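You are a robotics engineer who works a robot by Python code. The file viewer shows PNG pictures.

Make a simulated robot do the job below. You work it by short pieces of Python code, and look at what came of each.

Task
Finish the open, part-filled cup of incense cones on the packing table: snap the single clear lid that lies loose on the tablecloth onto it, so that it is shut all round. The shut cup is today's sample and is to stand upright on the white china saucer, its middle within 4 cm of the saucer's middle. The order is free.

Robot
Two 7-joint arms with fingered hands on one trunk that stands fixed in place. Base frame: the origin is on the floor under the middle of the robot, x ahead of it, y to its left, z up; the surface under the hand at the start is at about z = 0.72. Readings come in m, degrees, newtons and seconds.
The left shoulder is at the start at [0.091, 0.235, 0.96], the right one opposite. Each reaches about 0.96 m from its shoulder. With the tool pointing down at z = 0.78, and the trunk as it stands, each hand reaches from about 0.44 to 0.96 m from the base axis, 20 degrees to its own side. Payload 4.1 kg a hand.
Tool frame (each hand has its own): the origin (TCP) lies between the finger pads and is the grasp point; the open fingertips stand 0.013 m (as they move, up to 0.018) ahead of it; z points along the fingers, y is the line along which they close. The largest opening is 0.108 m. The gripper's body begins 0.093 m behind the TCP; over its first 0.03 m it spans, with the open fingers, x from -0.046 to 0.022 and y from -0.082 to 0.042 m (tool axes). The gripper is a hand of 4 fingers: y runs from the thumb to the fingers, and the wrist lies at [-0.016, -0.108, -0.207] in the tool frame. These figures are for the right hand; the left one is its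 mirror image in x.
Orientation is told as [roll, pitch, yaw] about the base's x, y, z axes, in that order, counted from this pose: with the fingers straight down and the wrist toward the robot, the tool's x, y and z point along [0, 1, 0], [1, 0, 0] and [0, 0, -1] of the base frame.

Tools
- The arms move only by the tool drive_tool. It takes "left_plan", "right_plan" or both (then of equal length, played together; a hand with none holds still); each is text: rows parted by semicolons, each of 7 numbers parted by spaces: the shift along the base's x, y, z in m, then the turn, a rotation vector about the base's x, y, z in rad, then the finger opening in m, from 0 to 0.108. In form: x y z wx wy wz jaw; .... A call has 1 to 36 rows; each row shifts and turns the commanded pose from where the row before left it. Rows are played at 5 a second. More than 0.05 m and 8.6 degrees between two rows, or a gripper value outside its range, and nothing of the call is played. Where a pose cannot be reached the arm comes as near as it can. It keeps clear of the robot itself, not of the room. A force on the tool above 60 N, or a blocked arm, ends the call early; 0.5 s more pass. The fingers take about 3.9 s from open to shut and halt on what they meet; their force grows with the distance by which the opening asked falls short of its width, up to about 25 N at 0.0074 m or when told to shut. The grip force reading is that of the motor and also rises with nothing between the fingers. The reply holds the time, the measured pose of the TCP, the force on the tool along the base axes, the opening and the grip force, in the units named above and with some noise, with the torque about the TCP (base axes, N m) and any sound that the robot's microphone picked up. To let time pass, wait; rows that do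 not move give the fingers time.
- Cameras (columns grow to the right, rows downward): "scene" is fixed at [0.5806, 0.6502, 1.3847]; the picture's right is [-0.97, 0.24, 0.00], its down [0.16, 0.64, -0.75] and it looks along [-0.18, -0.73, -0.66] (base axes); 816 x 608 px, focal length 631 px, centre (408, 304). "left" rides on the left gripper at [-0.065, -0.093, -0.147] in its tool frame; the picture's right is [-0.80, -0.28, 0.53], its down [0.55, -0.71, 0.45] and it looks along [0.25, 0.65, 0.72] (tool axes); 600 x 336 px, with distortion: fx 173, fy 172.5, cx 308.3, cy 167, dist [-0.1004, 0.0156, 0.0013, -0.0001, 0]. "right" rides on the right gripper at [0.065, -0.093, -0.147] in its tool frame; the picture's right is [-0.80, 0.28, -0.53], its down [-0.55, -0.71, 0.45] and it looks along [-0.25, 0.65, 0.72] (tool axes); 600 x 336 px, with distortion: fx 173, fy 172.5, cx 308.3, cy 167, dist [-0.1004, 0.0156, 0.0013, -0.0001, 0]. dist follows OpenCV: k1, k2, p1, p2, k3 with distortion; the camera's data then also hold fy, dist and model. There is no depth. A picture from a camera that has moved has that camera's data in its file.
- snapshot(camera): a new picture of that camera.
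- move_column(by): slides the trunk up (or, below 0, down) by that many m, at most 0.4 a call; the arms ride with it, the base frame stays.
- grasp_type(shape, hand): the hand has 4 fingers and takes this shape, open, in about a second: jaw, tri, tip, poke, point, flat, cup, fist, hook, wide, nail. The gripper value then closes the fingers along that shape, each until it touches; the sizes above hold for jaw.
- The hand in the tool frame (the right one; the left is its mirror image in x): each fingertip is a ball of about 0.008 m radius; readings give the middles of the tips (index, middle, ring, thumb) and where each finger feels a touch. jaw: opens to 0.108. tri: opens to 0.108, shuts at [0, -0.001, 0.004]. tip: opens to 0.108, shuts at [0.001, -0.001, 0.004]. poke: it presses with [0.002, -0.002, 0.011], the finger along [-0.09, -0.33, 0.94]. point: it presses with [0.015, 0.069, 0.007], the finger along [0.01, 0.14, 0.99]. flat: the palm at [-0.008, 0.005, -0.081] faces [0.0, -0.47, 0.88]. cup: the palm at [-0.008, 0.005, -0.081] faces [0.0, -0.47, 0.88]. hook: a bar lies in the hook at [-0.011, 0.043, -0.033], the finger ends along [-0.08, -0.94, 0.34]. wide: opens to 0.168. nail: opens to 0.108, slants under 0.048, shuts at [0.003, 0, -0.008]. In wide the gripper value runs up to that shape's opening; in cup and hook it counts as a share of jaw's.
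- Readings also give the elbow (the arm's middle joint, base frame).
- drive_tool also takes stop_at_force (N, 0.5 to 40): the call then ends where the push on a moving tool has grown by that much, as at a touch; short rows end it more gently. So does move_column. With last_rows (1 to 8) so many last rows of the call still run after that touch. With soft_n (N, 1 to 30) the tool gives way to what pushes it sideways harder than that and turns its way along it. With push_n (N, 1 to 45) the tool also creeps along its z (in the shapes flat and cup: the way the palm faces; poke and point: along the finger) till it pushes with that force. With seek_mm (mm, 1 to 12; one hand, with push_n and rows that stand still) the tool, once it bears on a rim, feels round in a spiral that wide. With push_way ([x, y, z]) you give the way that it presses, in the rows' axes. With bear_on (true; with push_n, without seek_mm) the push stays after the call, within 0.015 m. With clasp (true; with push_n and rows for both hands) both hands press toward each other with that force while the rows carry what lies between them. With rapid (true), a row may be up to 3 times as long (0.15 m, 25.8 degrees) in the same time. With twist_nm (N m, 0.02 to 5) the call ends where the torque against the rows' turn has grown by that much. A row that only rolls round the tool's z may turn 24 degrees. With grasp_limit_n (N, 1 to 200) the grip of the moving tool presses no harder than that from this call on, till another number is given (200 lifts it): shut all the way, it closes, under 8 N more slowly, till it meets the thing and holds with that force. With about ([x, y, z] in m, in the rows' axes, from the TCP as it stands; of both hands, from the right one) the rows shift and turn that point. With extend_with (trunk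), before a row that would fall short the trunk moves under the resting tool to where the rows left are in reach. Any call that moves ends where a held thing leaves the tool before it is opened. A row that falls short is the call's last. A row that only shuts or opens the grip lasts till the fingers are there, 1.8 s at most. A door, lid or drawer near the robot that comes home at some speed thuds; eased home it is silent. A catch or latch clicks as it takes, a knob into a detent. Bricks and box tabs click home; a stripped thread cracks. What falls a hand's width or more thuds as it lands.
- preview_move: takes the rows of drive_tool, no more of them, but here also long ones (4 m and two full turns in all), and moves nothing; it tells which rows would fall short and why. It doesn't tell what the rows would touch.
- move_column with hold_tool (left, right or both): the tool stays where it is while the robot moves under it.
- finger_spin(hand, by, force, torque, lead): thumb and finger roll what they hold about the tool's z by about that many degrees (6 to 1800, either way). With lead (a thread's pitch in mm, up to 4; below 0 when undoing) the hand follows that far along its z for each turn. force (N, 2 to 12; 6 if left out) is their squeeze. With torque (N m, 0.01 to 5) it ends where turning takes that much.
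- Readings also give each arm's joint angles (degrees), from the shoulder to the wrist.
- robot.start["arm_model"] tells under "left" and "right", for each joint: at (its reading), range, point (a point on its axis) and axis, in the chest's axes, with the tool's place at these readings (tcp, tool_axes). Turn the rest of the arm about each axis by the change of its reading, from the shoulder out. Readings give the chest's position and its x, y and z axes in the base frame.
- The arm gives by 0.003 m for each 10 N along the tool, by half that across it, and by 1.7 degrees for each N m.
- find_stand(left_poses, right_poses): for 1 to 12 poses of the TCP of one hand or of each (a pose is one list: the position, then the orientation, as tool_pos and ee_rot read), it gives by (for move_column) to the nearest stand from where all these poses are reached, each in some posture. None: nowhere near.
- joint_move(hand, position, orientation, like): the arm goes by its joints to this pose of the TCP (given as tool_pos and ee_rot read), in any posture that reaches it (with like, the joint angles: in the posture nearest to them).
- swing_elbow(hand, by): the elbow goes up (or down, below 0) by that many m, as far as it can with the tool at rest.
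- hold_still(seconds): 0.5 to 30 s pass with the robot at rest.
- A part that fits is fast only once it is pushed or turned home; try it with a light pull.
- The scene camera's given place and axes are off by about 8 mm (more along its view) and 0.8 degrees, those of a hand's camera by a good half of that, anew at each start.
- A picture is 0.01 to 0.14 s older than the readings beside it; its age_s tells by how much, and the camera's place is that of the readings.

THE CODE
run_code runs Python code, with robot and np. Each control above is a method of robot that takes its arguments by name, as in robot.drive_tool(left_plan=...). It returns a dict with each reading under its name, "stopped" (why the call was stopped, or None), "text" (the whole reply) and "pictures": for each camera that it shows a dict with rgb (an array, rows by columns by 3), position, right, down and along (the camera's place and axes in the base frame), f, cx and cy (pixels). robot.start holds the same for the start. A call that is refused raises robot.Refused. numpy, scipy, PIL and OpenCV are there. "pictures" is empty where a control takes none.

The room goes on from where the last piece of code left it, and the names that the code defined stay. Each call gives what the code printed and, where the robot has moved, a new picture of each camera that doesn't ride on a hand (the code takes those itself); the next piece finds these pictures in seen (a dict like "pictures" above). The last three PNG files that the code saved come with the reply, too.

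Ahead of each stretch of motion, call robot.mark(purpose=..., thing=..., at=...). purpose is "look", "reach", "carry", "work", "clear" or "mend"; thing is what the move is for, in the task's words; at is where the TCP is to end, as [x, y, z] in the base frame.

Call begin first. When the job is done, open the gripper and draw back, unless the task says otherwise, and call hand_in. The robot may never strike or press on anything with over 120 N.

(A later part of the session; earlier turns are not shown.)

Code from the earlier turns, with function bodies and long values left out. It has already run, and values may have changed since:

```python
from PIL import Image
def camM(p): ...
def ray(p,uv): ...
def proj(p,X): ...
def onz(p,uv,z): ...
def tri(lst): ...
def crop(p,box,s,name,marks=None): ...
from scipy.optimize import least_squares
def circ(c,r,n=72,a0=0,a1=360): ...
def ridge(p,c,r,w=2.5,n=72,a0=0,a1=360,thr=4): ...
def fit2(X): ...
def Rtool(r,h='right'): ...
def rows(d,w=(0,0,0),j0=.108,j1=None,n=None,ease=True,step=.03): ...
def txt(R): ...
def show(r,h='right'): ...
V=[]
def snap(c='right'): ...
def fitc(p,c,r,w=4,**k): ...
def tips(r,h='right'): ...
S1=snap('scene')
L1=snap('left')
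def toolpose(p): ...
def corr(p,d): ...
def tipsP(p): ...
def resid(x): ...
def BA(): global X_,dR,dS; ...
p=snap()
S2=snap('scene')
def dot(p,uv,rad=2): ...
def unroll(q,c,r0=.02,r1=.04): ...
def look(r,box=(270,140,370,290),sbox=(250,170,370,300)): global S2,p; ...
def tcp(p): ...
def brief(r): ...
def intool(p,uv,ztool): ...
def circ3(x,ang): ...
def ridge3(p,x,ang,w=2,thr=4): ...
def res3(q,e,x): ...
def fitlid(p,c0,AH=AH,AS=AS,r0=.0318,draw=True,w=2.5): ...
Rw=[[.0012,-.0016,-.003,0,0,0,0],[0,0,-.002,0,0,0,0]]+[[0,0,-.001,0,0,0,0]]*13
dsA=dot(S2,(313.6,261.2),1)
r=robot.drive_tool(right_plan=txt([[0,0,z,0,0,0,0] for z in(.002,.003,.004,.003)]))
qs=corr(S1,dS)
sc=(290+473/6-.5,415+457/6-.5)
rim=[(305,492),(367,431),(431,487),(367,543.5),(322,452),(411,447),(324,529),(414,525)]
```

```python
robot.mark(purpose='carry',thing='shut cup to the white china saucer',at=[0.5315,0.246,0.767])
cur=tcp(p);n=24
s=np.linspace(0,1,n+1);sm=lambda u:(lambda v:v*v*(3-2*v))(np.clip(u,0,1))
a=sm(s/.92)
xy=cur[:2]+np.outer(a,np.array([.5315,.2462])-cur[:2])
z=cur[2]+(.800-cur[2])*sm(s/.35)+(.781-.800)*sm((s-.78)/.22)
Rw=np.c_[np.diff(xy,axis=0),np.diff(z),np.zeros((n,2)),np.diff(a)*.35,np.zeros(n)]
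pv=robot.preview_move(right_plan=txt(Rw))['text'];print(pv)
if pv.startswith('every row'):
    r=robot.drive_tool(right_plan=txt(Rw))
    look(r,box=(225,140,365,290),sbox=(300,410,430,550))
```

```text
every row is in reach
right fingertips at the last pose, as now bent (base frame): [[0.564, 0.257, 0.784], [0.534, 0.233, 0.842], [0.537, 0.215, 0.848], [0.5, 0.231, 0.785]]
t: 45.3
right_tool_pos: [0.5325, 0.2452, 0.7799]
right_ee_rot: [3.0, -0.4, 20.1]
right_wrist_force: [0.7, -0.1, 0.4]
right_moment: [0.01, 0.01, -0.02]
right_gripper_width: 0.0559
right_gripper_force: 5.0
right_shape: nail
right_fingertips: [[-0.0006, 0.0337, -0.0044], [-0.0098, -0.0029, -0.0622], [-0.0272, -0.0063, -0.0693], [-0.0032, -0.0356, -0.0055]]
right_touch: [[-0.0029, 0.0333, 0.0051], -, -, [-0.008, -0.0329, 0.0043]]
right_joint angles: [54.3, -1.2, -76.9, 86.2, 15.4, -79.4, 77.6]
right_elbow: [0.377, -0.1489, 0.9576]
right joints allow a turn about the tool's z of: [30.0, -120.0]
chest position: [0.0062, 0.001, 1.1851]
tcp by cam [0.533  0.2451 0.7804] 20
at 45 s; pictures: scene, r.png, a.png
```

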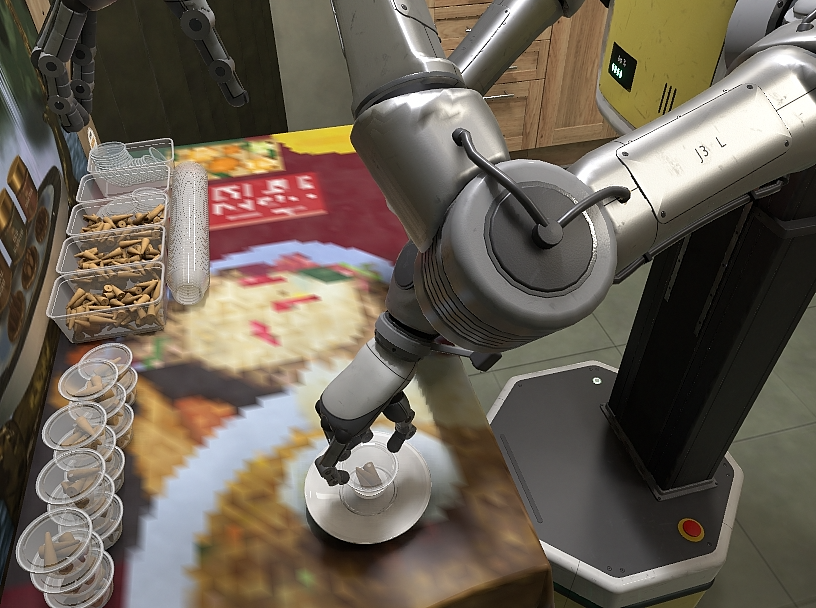

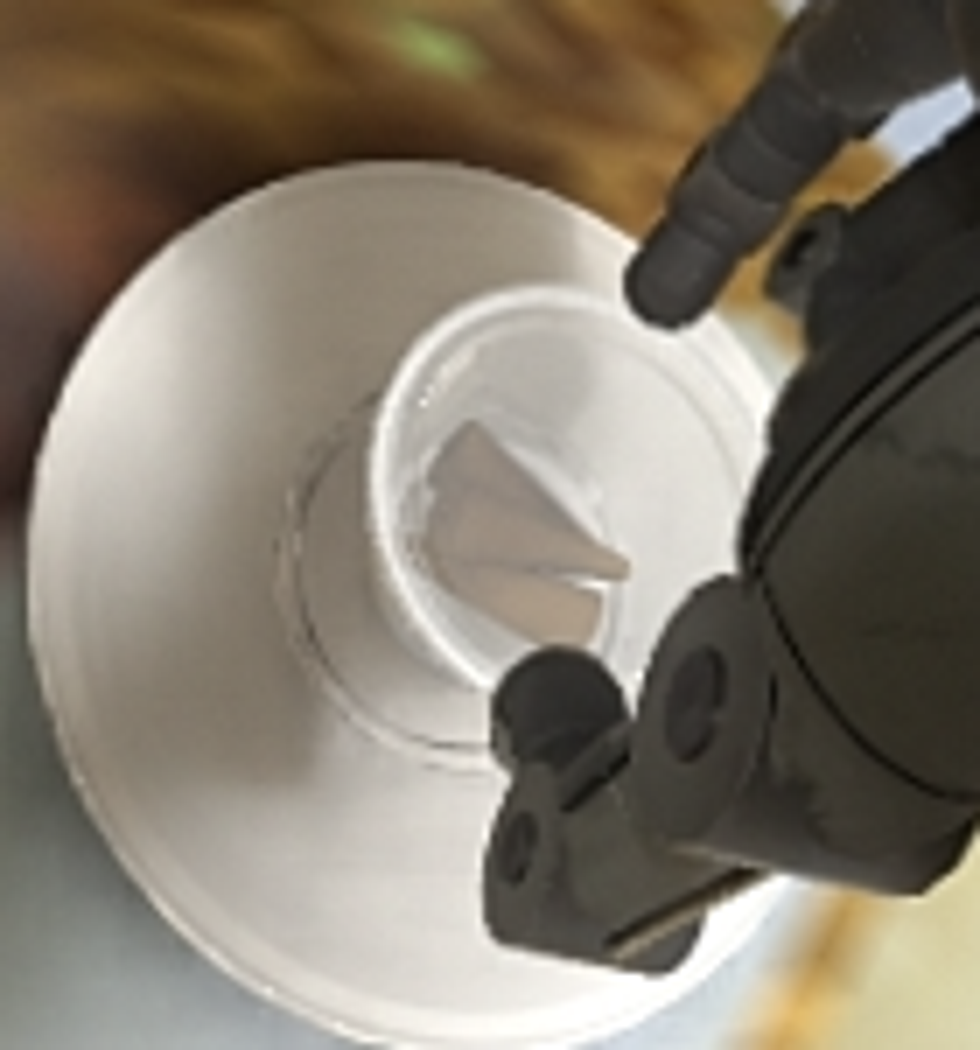

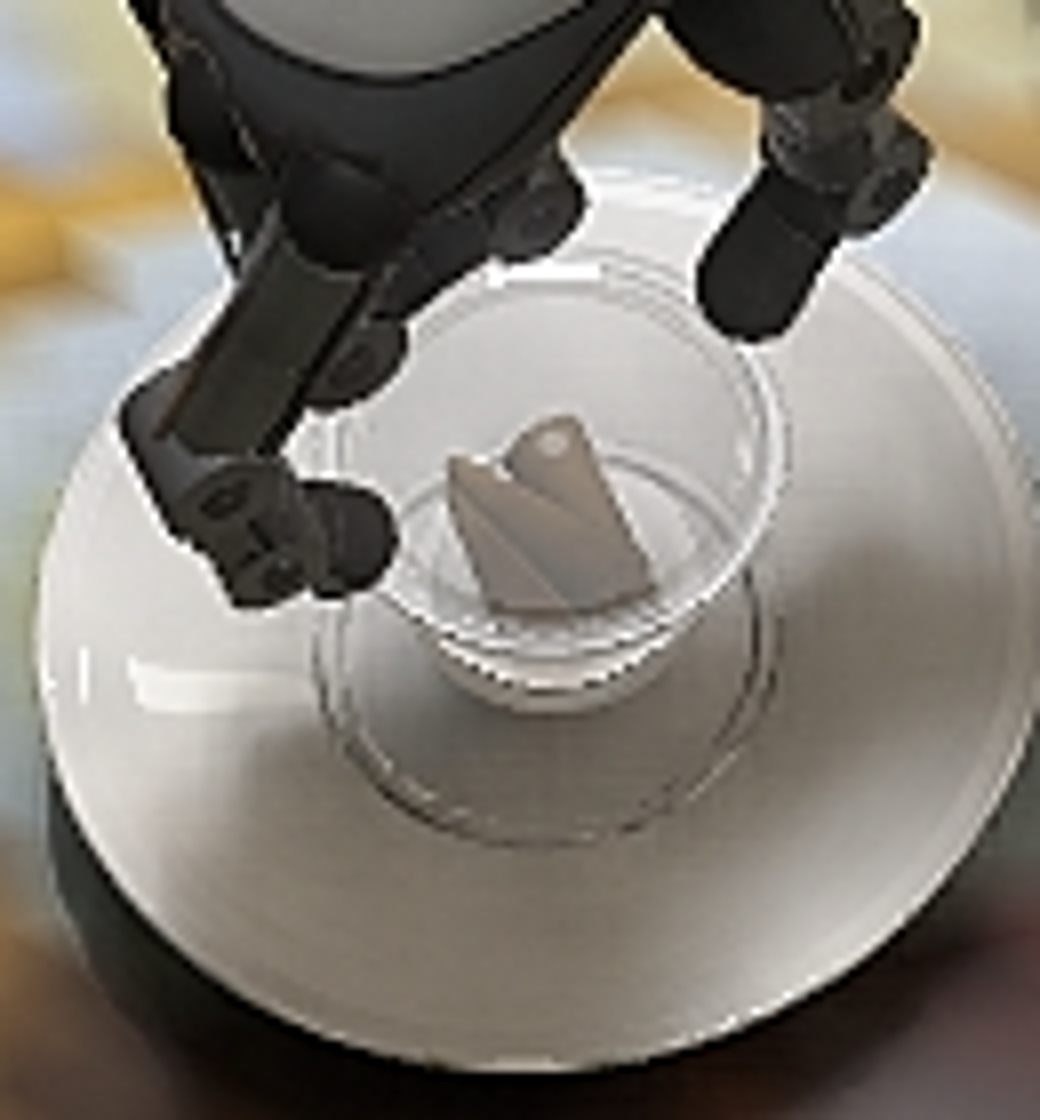

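```python
qh=corr(p,dR);qs=corr(S2,dS)
well=np.array([(297,540),(305,620),(345,690),(420,742),(320,455),(470,748)])/7-.5+[225,140]
for z in(.723,.726,.729): print(z,fit2(onz(qh,well,z))[0],onz(qs,sc,z))
c=onz(qs,(300+553/8-.5,410+441/8-.5),.777)[0];print('lid dot',c)
d=np.clip(onz(qs,sc,.726)[0][:2]-c[:2],-.004,.004);print(d)
Rw=[[d[0]/2,d[1]/2,-.004,0,0,0,0]]*2+[[0,0,-.0015,0,0,0,0]]*10
r=robot.drive_tool(right_plan=txt(Rw),stop_at_force=2.5)
look(r,box=(225,140,365,290),sbox=(300,410,430,550))
```

```text
0.723 [0.5398 0.2421 0.0331] [[0.5311 0.2419 0.723 ]]
0.726 [0.5382 0.2425 0.0326] [[0.5314 0.2438 0.726 ]]
0.729 [0.5366 0.2429 0.0321] [[0.5316 0.2457 0.729 ]]
lid dot [0.5286 0.2429 0.777 ]
[0.0027 0.0009]
t: 47.6
right_tool_pos: [0.5362, 0.2468, 0.7682]
right_ee_rot: [3.0, -0.4, 20.1]
right_wrist_force: [-0.4, -0.2, -0.9]
right_moment: [0.01, -0.01, 0.01]
right_gripper_width: 0.0558
right_gripper_force: 5.2
right_shape: nail
right_fingertips: [[-0.0006, 0.0337, -0.0044], [-0.0098, -0.0029, -0.0622], [-0.0272, -0.0063, -0.0693], [-0.0032, -0.0356, -0.0055]]
right_touch: [[-0.0026, 0.0338, 0.0041], -, -, [-0.0068, -0.0323, 0.0043]]
right_joint angles: [53.6, -1.7, -77.6, 84.1, 14.7, -77.4, 77.5]
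right_elbow: [0.371, -0.1506, 0.9536]
right joints allow a turn about the tool's z of: [30.0, -70.0]
chest position: [0.0062, 0.001, 1.1851]
stopped in row 8 (right hand): the force on the tool changed by as much as was asked; the commanded pose now lies on the row's line, as far along as the tool got
tcp by cam [0.5351 0.2466 0.7654] 21
at 48 s; pictures: scene, r.png, a.png
```

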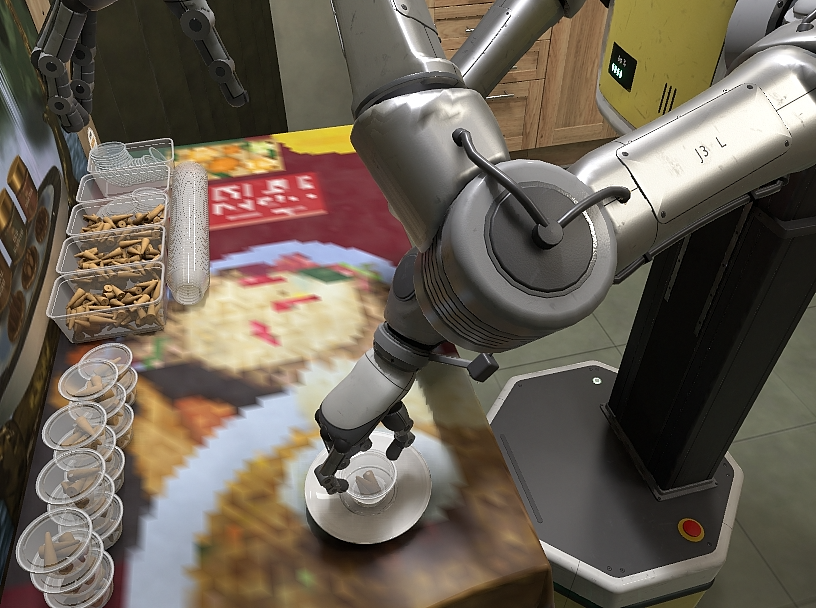

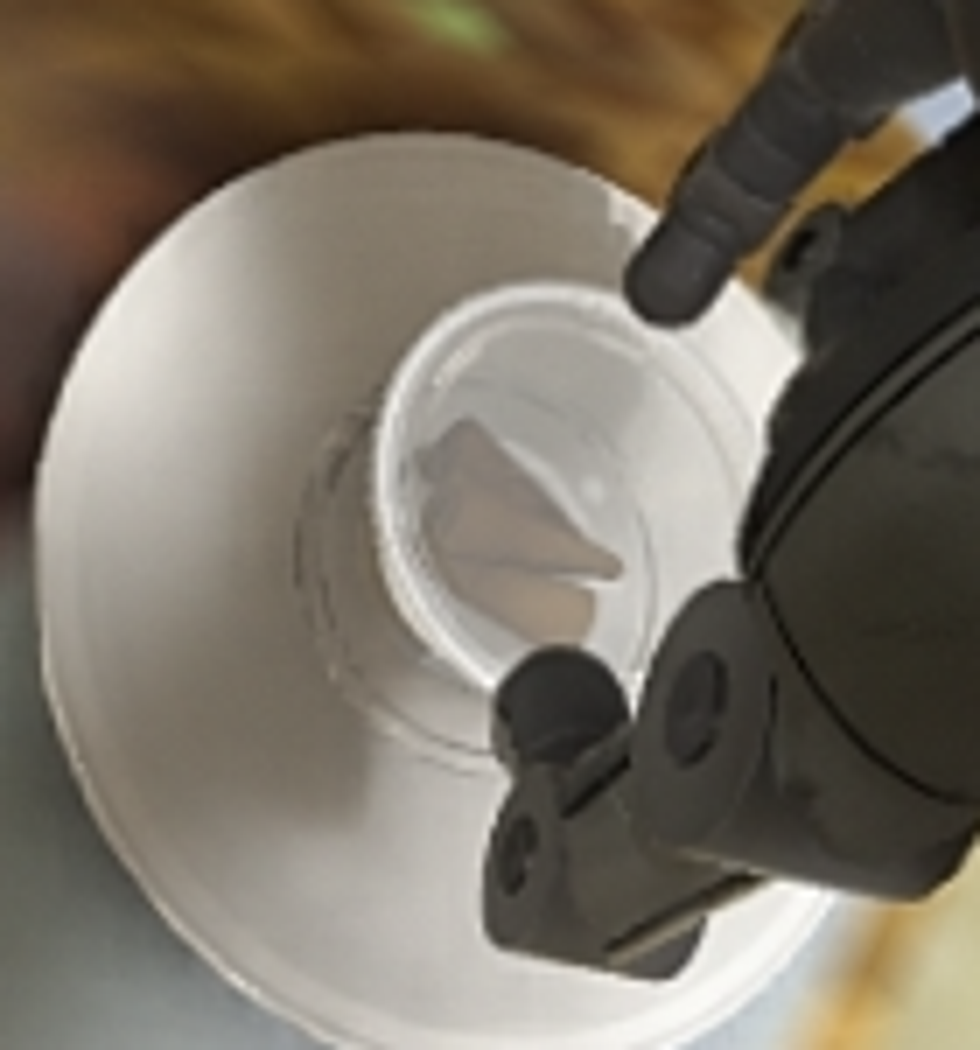

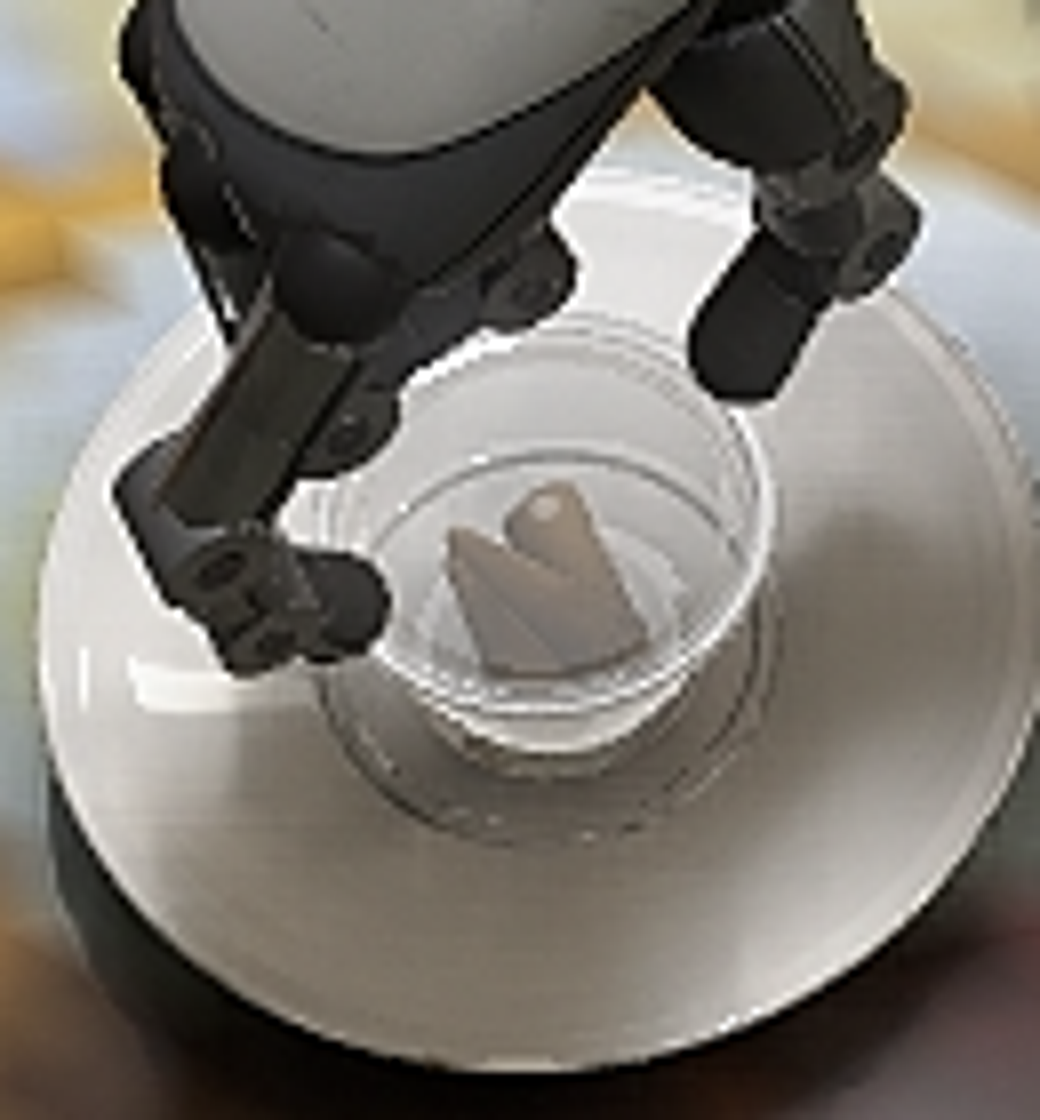

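```python
robot.mark(purpose='clear',thing='shut cup on the saucer',at=[0.536,0.087,0.87])
R1=[[0,0,0,0,0,0,.060],[0,0,.0015,0,0,0,.065],[0,0,.0015,0,0,0,.071],[0,0,0,0,0,0,.088]]
n=11;s=np.linspace(0,1,n+1)
R2=np.c_[np.zeros(n),np.diff(-.16*sm((s-.22)/.78)),np.diff(.10*sm(s/.7)),np.zeros((n,3)),np.full(n,.1)]
pv=robot.preview_move(right_plan=txt(R1+R2.tolist()))['text'];print(pv)
r=robot.drive_tool(right_plan=txt(R1));brief(r)
if pv.startswith('every row') and r['right_gripper_width']>.08 and 'right_touch' not in r['text']:
    r=robot.drive_tool(right_plan=txt(R2))
look(r,box=(100,100,260,230),sbox=(300,420,435,550))
crop(snap('left'),(335,268,408,336),12,'l.png')
```

```text
every row is in reach
right fingertips at the last pose, as now bent (base frame): [[0.567, 0.098, 0.874], [0.536, 0.073, 0.931], [0.539, 0.056, 0.937], [0.503, 0.072, 0.874]]
{'tool_pos': [0.5345, 0.2469, 0.7695], 'mean force': None, 'moment': [0.01, 0.0, 0.03], 'gripper_width': 0.0867, 'gripper_force': 0.0} None
   ['right_fingertips: [[-0.0002, 0.0514, 0.0046], [-0.0098, -0.0043, -0.0511], [-0.0266, -0.0078, -0.0606], [-0.0055, -0.0507, 0.003]]']
t: 52.3
right_tool_pos: [0.5343, 0.0873, 0.8712]
right_ee_rot: [3.0, -0.5, 20.1]
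right_wrist_force: [0.0, -0.3, -0.4]
right_moment: [-0.01, 0.0, 0.01]
right_gripper_width: 0.1018
right_gripper_force: 0.1
right_shape: nail
right_fingertips: [[0.0006, 0.0576, 0.0043], [-0.0098, -0.0043, -0.0511], [-0.0266, -0.0078, -0.0606], [-0.0075, -0.0582, 0.0028]]
right_joint angles: [52.4, 21.2, -68.1, 118.1, 22.4, -91.1, 73.5]
right_elbow: [0.3982, -0.3015, 0.9765]
right joints allow a turn about the tool's z of: [90.0, -250.0]
chest position: [0.0054, 0.0007, 1.1849]
tcp by cam [0.5339 0.0863 0.8699] 22
at 52 s; pictures: scene, r.png, a.png, l.png
```

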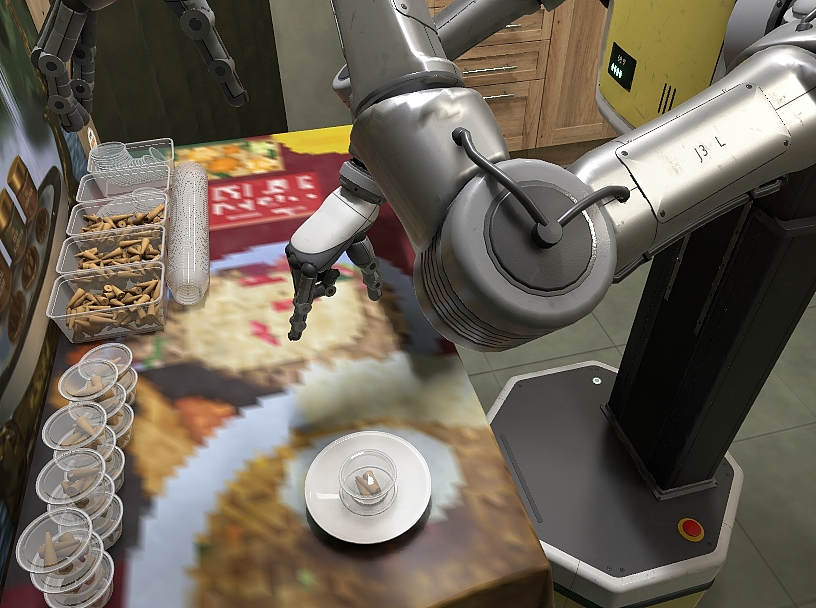

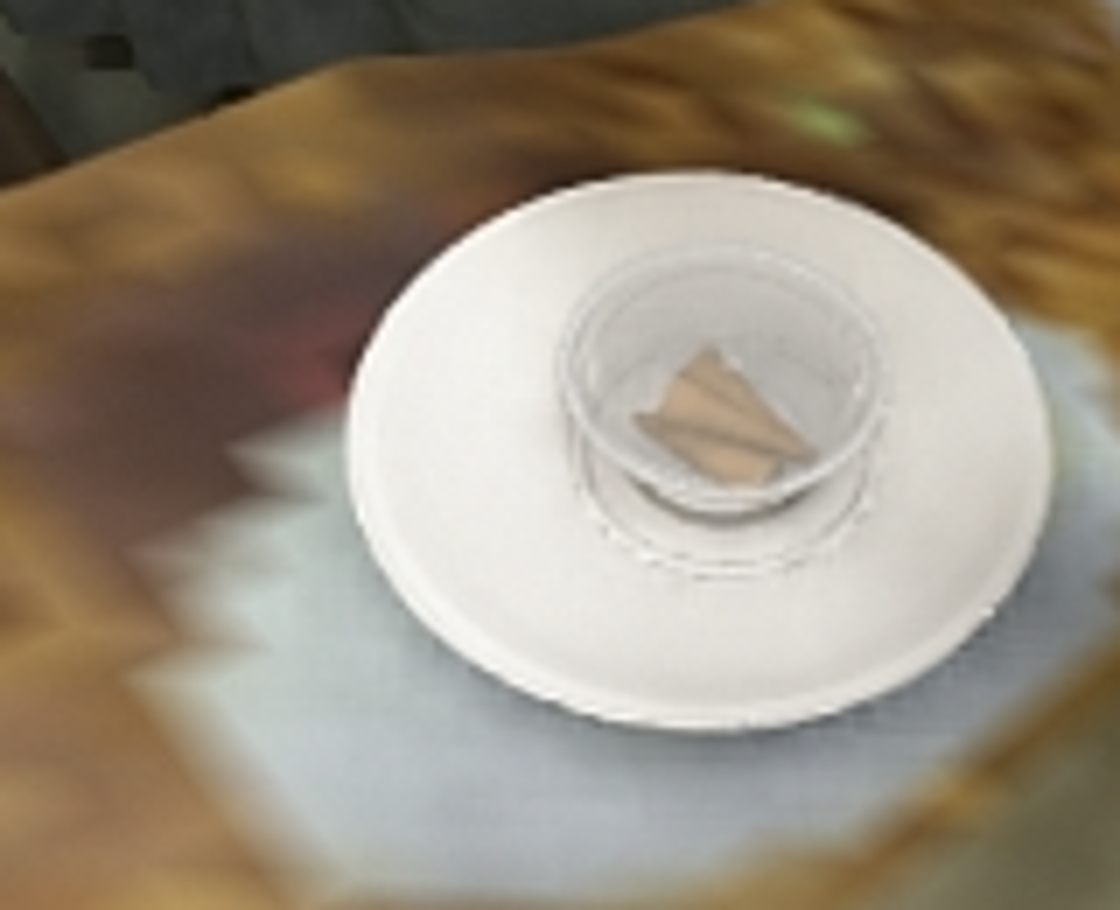

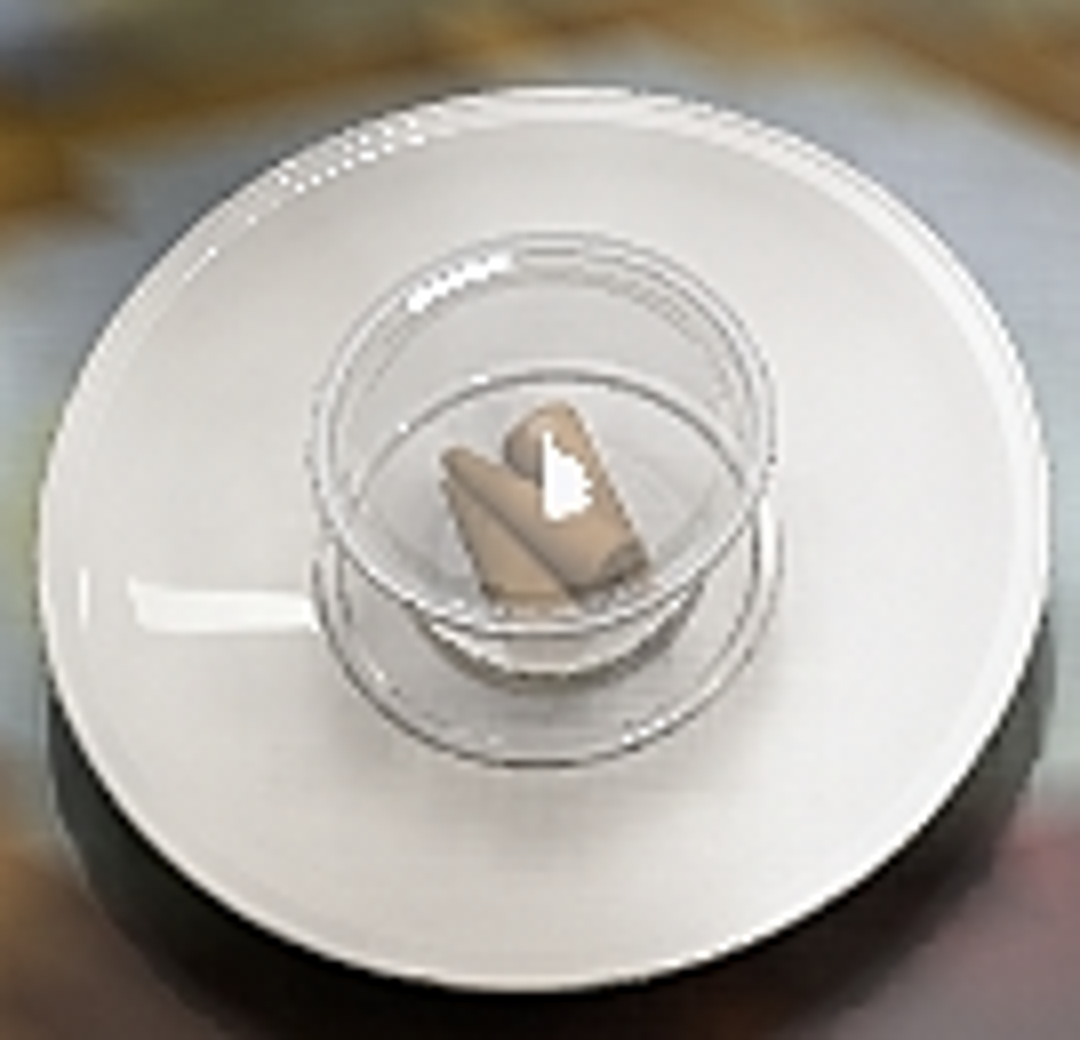

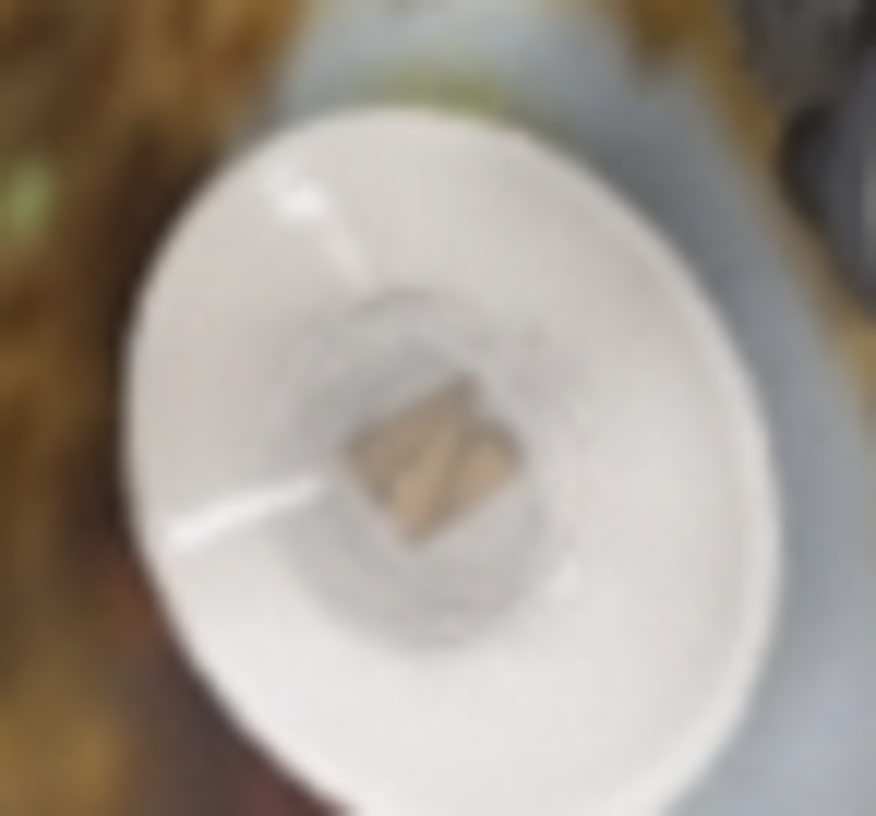

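```python
qs=corr(S2,dS)
e=np.array([(310,440),(548,231),(780,425),(545,633),(378,290),(715,288),(712,572),(380,578)])/8-.5+[300,420]
q,res=fit2(onz(qs,e,.764));print('lid',q,res,'saucer',onz(qs,sc,.726)[0],'off',np.linalg.norm(q[:2]-onz(qs,sc,.726)[0][:2]))
s=least_squares(lambda x:res3(qs,e,np.r_[x[:2],.764,x[2:]]),np.r_[q[:2],0,0,q[2]],x_scale=[.001,.001,.03,.03,.001]);print(np.degrees(s.x[2:4]))
d=np.abs(S2['rgb'].astype(int)-S1['rgb'].astype(int)).mean(2)
Image.fromarray(np.clip(d*3,0,255).astype(np.uint8)).save('d.png')
```

```text
lid [0.5306 0.2444 0.0334] 0.00026174979649485133 saucer [0.5314 0.2438 0.726 ] off 0.0009759719818419601
[ 0.0858 -2.9672]
at 52 s; pictures: d.png
```

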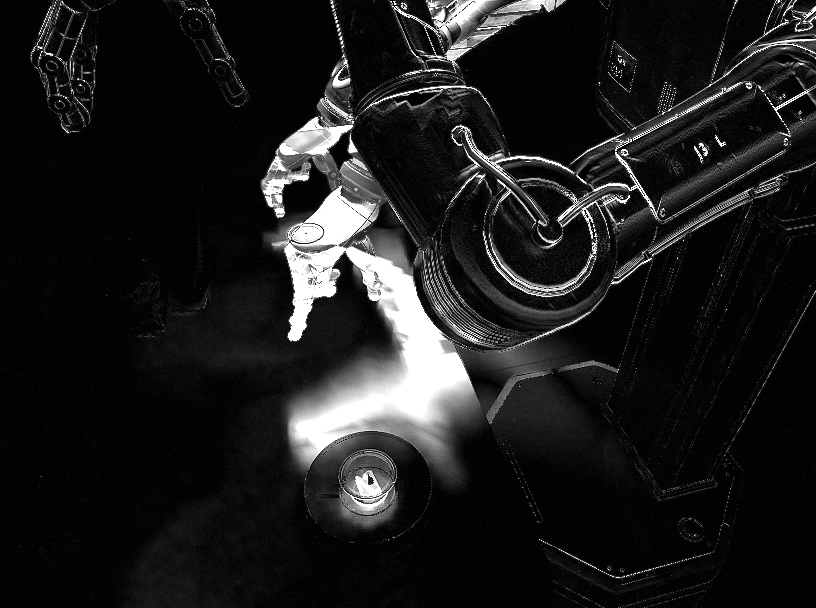

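```python
def avg(c,d):
    a=[snap(c) for i in range(6)];q=corr(a[0],d);q['rgb']=np.mean([b['rgb'] for b in a],0);return q
qs=avg('scene',dS);qh=avg('right',dR)
ims=[]
for q,c0,box,w in[(qs,[.5306,.2444,.764],(330,440,405,515),1.2),(qh,onz(qh,(100+721/7-.5,100+368/7-.5),.764)[0],(165,120,240,195),1.5)]:
    qi=dict(q);qi['rgb']=255-q['rgb'];x=np.r_[c0,0,0,.0335]
    for it in range(2):
        e=ridge3(qi,x,np.arange(0,360,3.),w,thr=1.5)
        s=least_squares(lambda y:res3(q,e,np.r_[y[:2],.764,y[2:]]),x[[0,1,3,4,5]],x_scale=[.001,.001,.03,.03,.001],loss='soft_l1',f_scale=.2);x=np.r_[s.x[:2],.764,s.x[2:]]
    print(x[[0,1,5]],np.degrees(x[3:5]),len(e),np.median(abs(s.fun)))
    ims.append(np.array(Image.fromarray(np.clip((q['rgb']-130)*2.1,0,255).astype(np.uint8)).crop(box).resize((600,600),Image.BICUBIC)))
Image.fromarray(np.hstack(ims)).save('a.png')
```

```text
[0.5312 0.2452 0.033 ] [-0.4735  0.8974] 118 0.08643455318756449
[0.5308 0.2425 0.0321] [ 9.0043 -7.758 ] 85 0.21184393784922703
at 52 s; pictures: a.png
```

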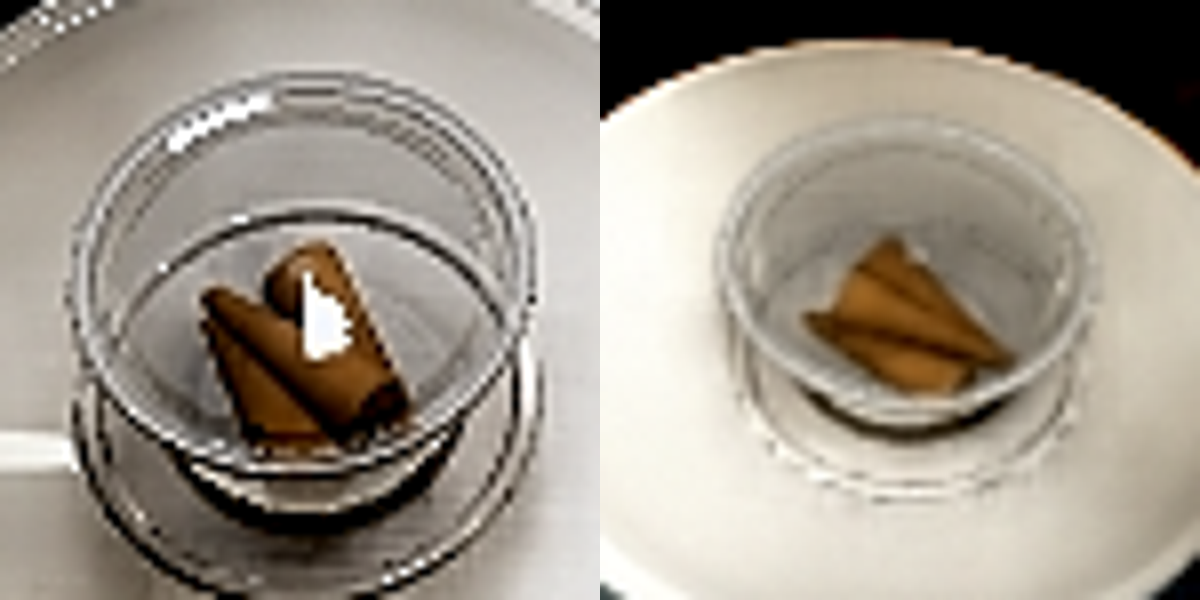

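```python
c0=onz(qh,(165+(905-600)/8-.5,120+262/8-.5),.764)[0]
x=np.r_[c0,0,0,.0318]
for it in range(3):
    e=ridge3(qh,x,np.arange(0,360,3.),1.8 if it==0 else 1.,thr=.5)
    s=least_squares(lambda y:res3(qh,e,np.r_[y[:2],.764,0,0,y[2]]),x[[0,1,5]],x_scale=.001,loss='soft_l1',f_scale=.2);x=np.r_[s.x[:2],.764,0,0,s.x[2]]
print(x,len(e),np.median(abs(s.fun)))
s=least_squares(lambda y:res3(qh,e,np.r_[y[:2],.764,y[2:]]),x[[0,1,3,4,5]],x_scale=[.001,.001,.03,.03,.001],loss='soft_l1',f_scale=.2);print(np.degrees(s.x[2:4]))
qq=dict(qh);qq['rgb']=np.clip((qh['rgb']-130)*2.1,0,255).astype(np.uint8)
crop(qq,(170,125,235,185),13,'a.png',proj(qh,circ(x[:3],x[5],30)))
```

```text
[0.532  0.2437 0.764  0.     0.     0.0313] 95 0.12215834206791179
[ 0.5363 -0.7416]
at 52 s; pictures: a.png
```

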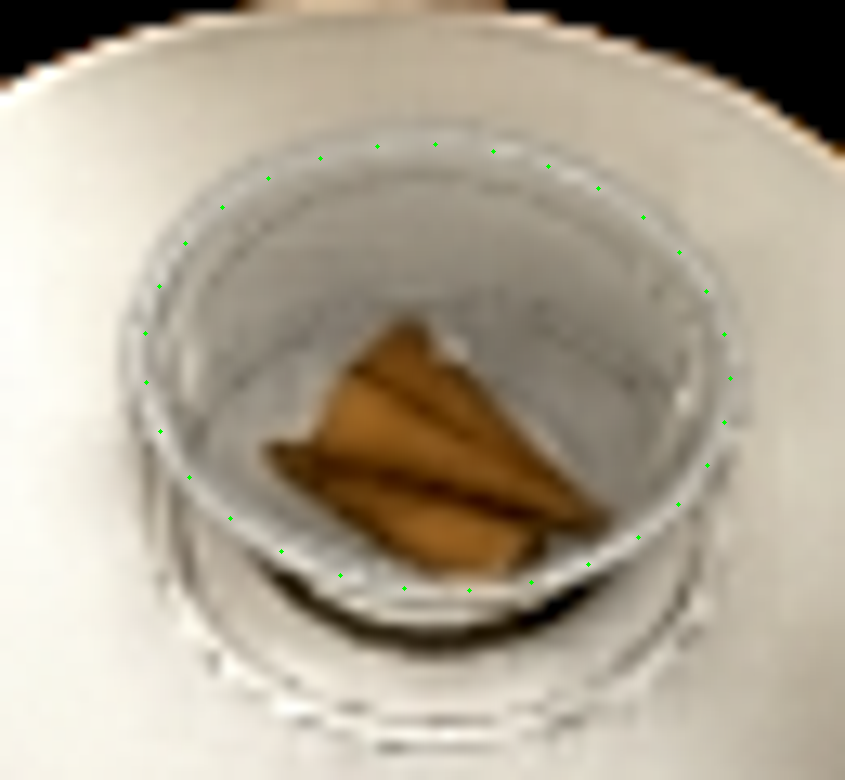

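Request:
hand_in()

```text
Handed in.
```

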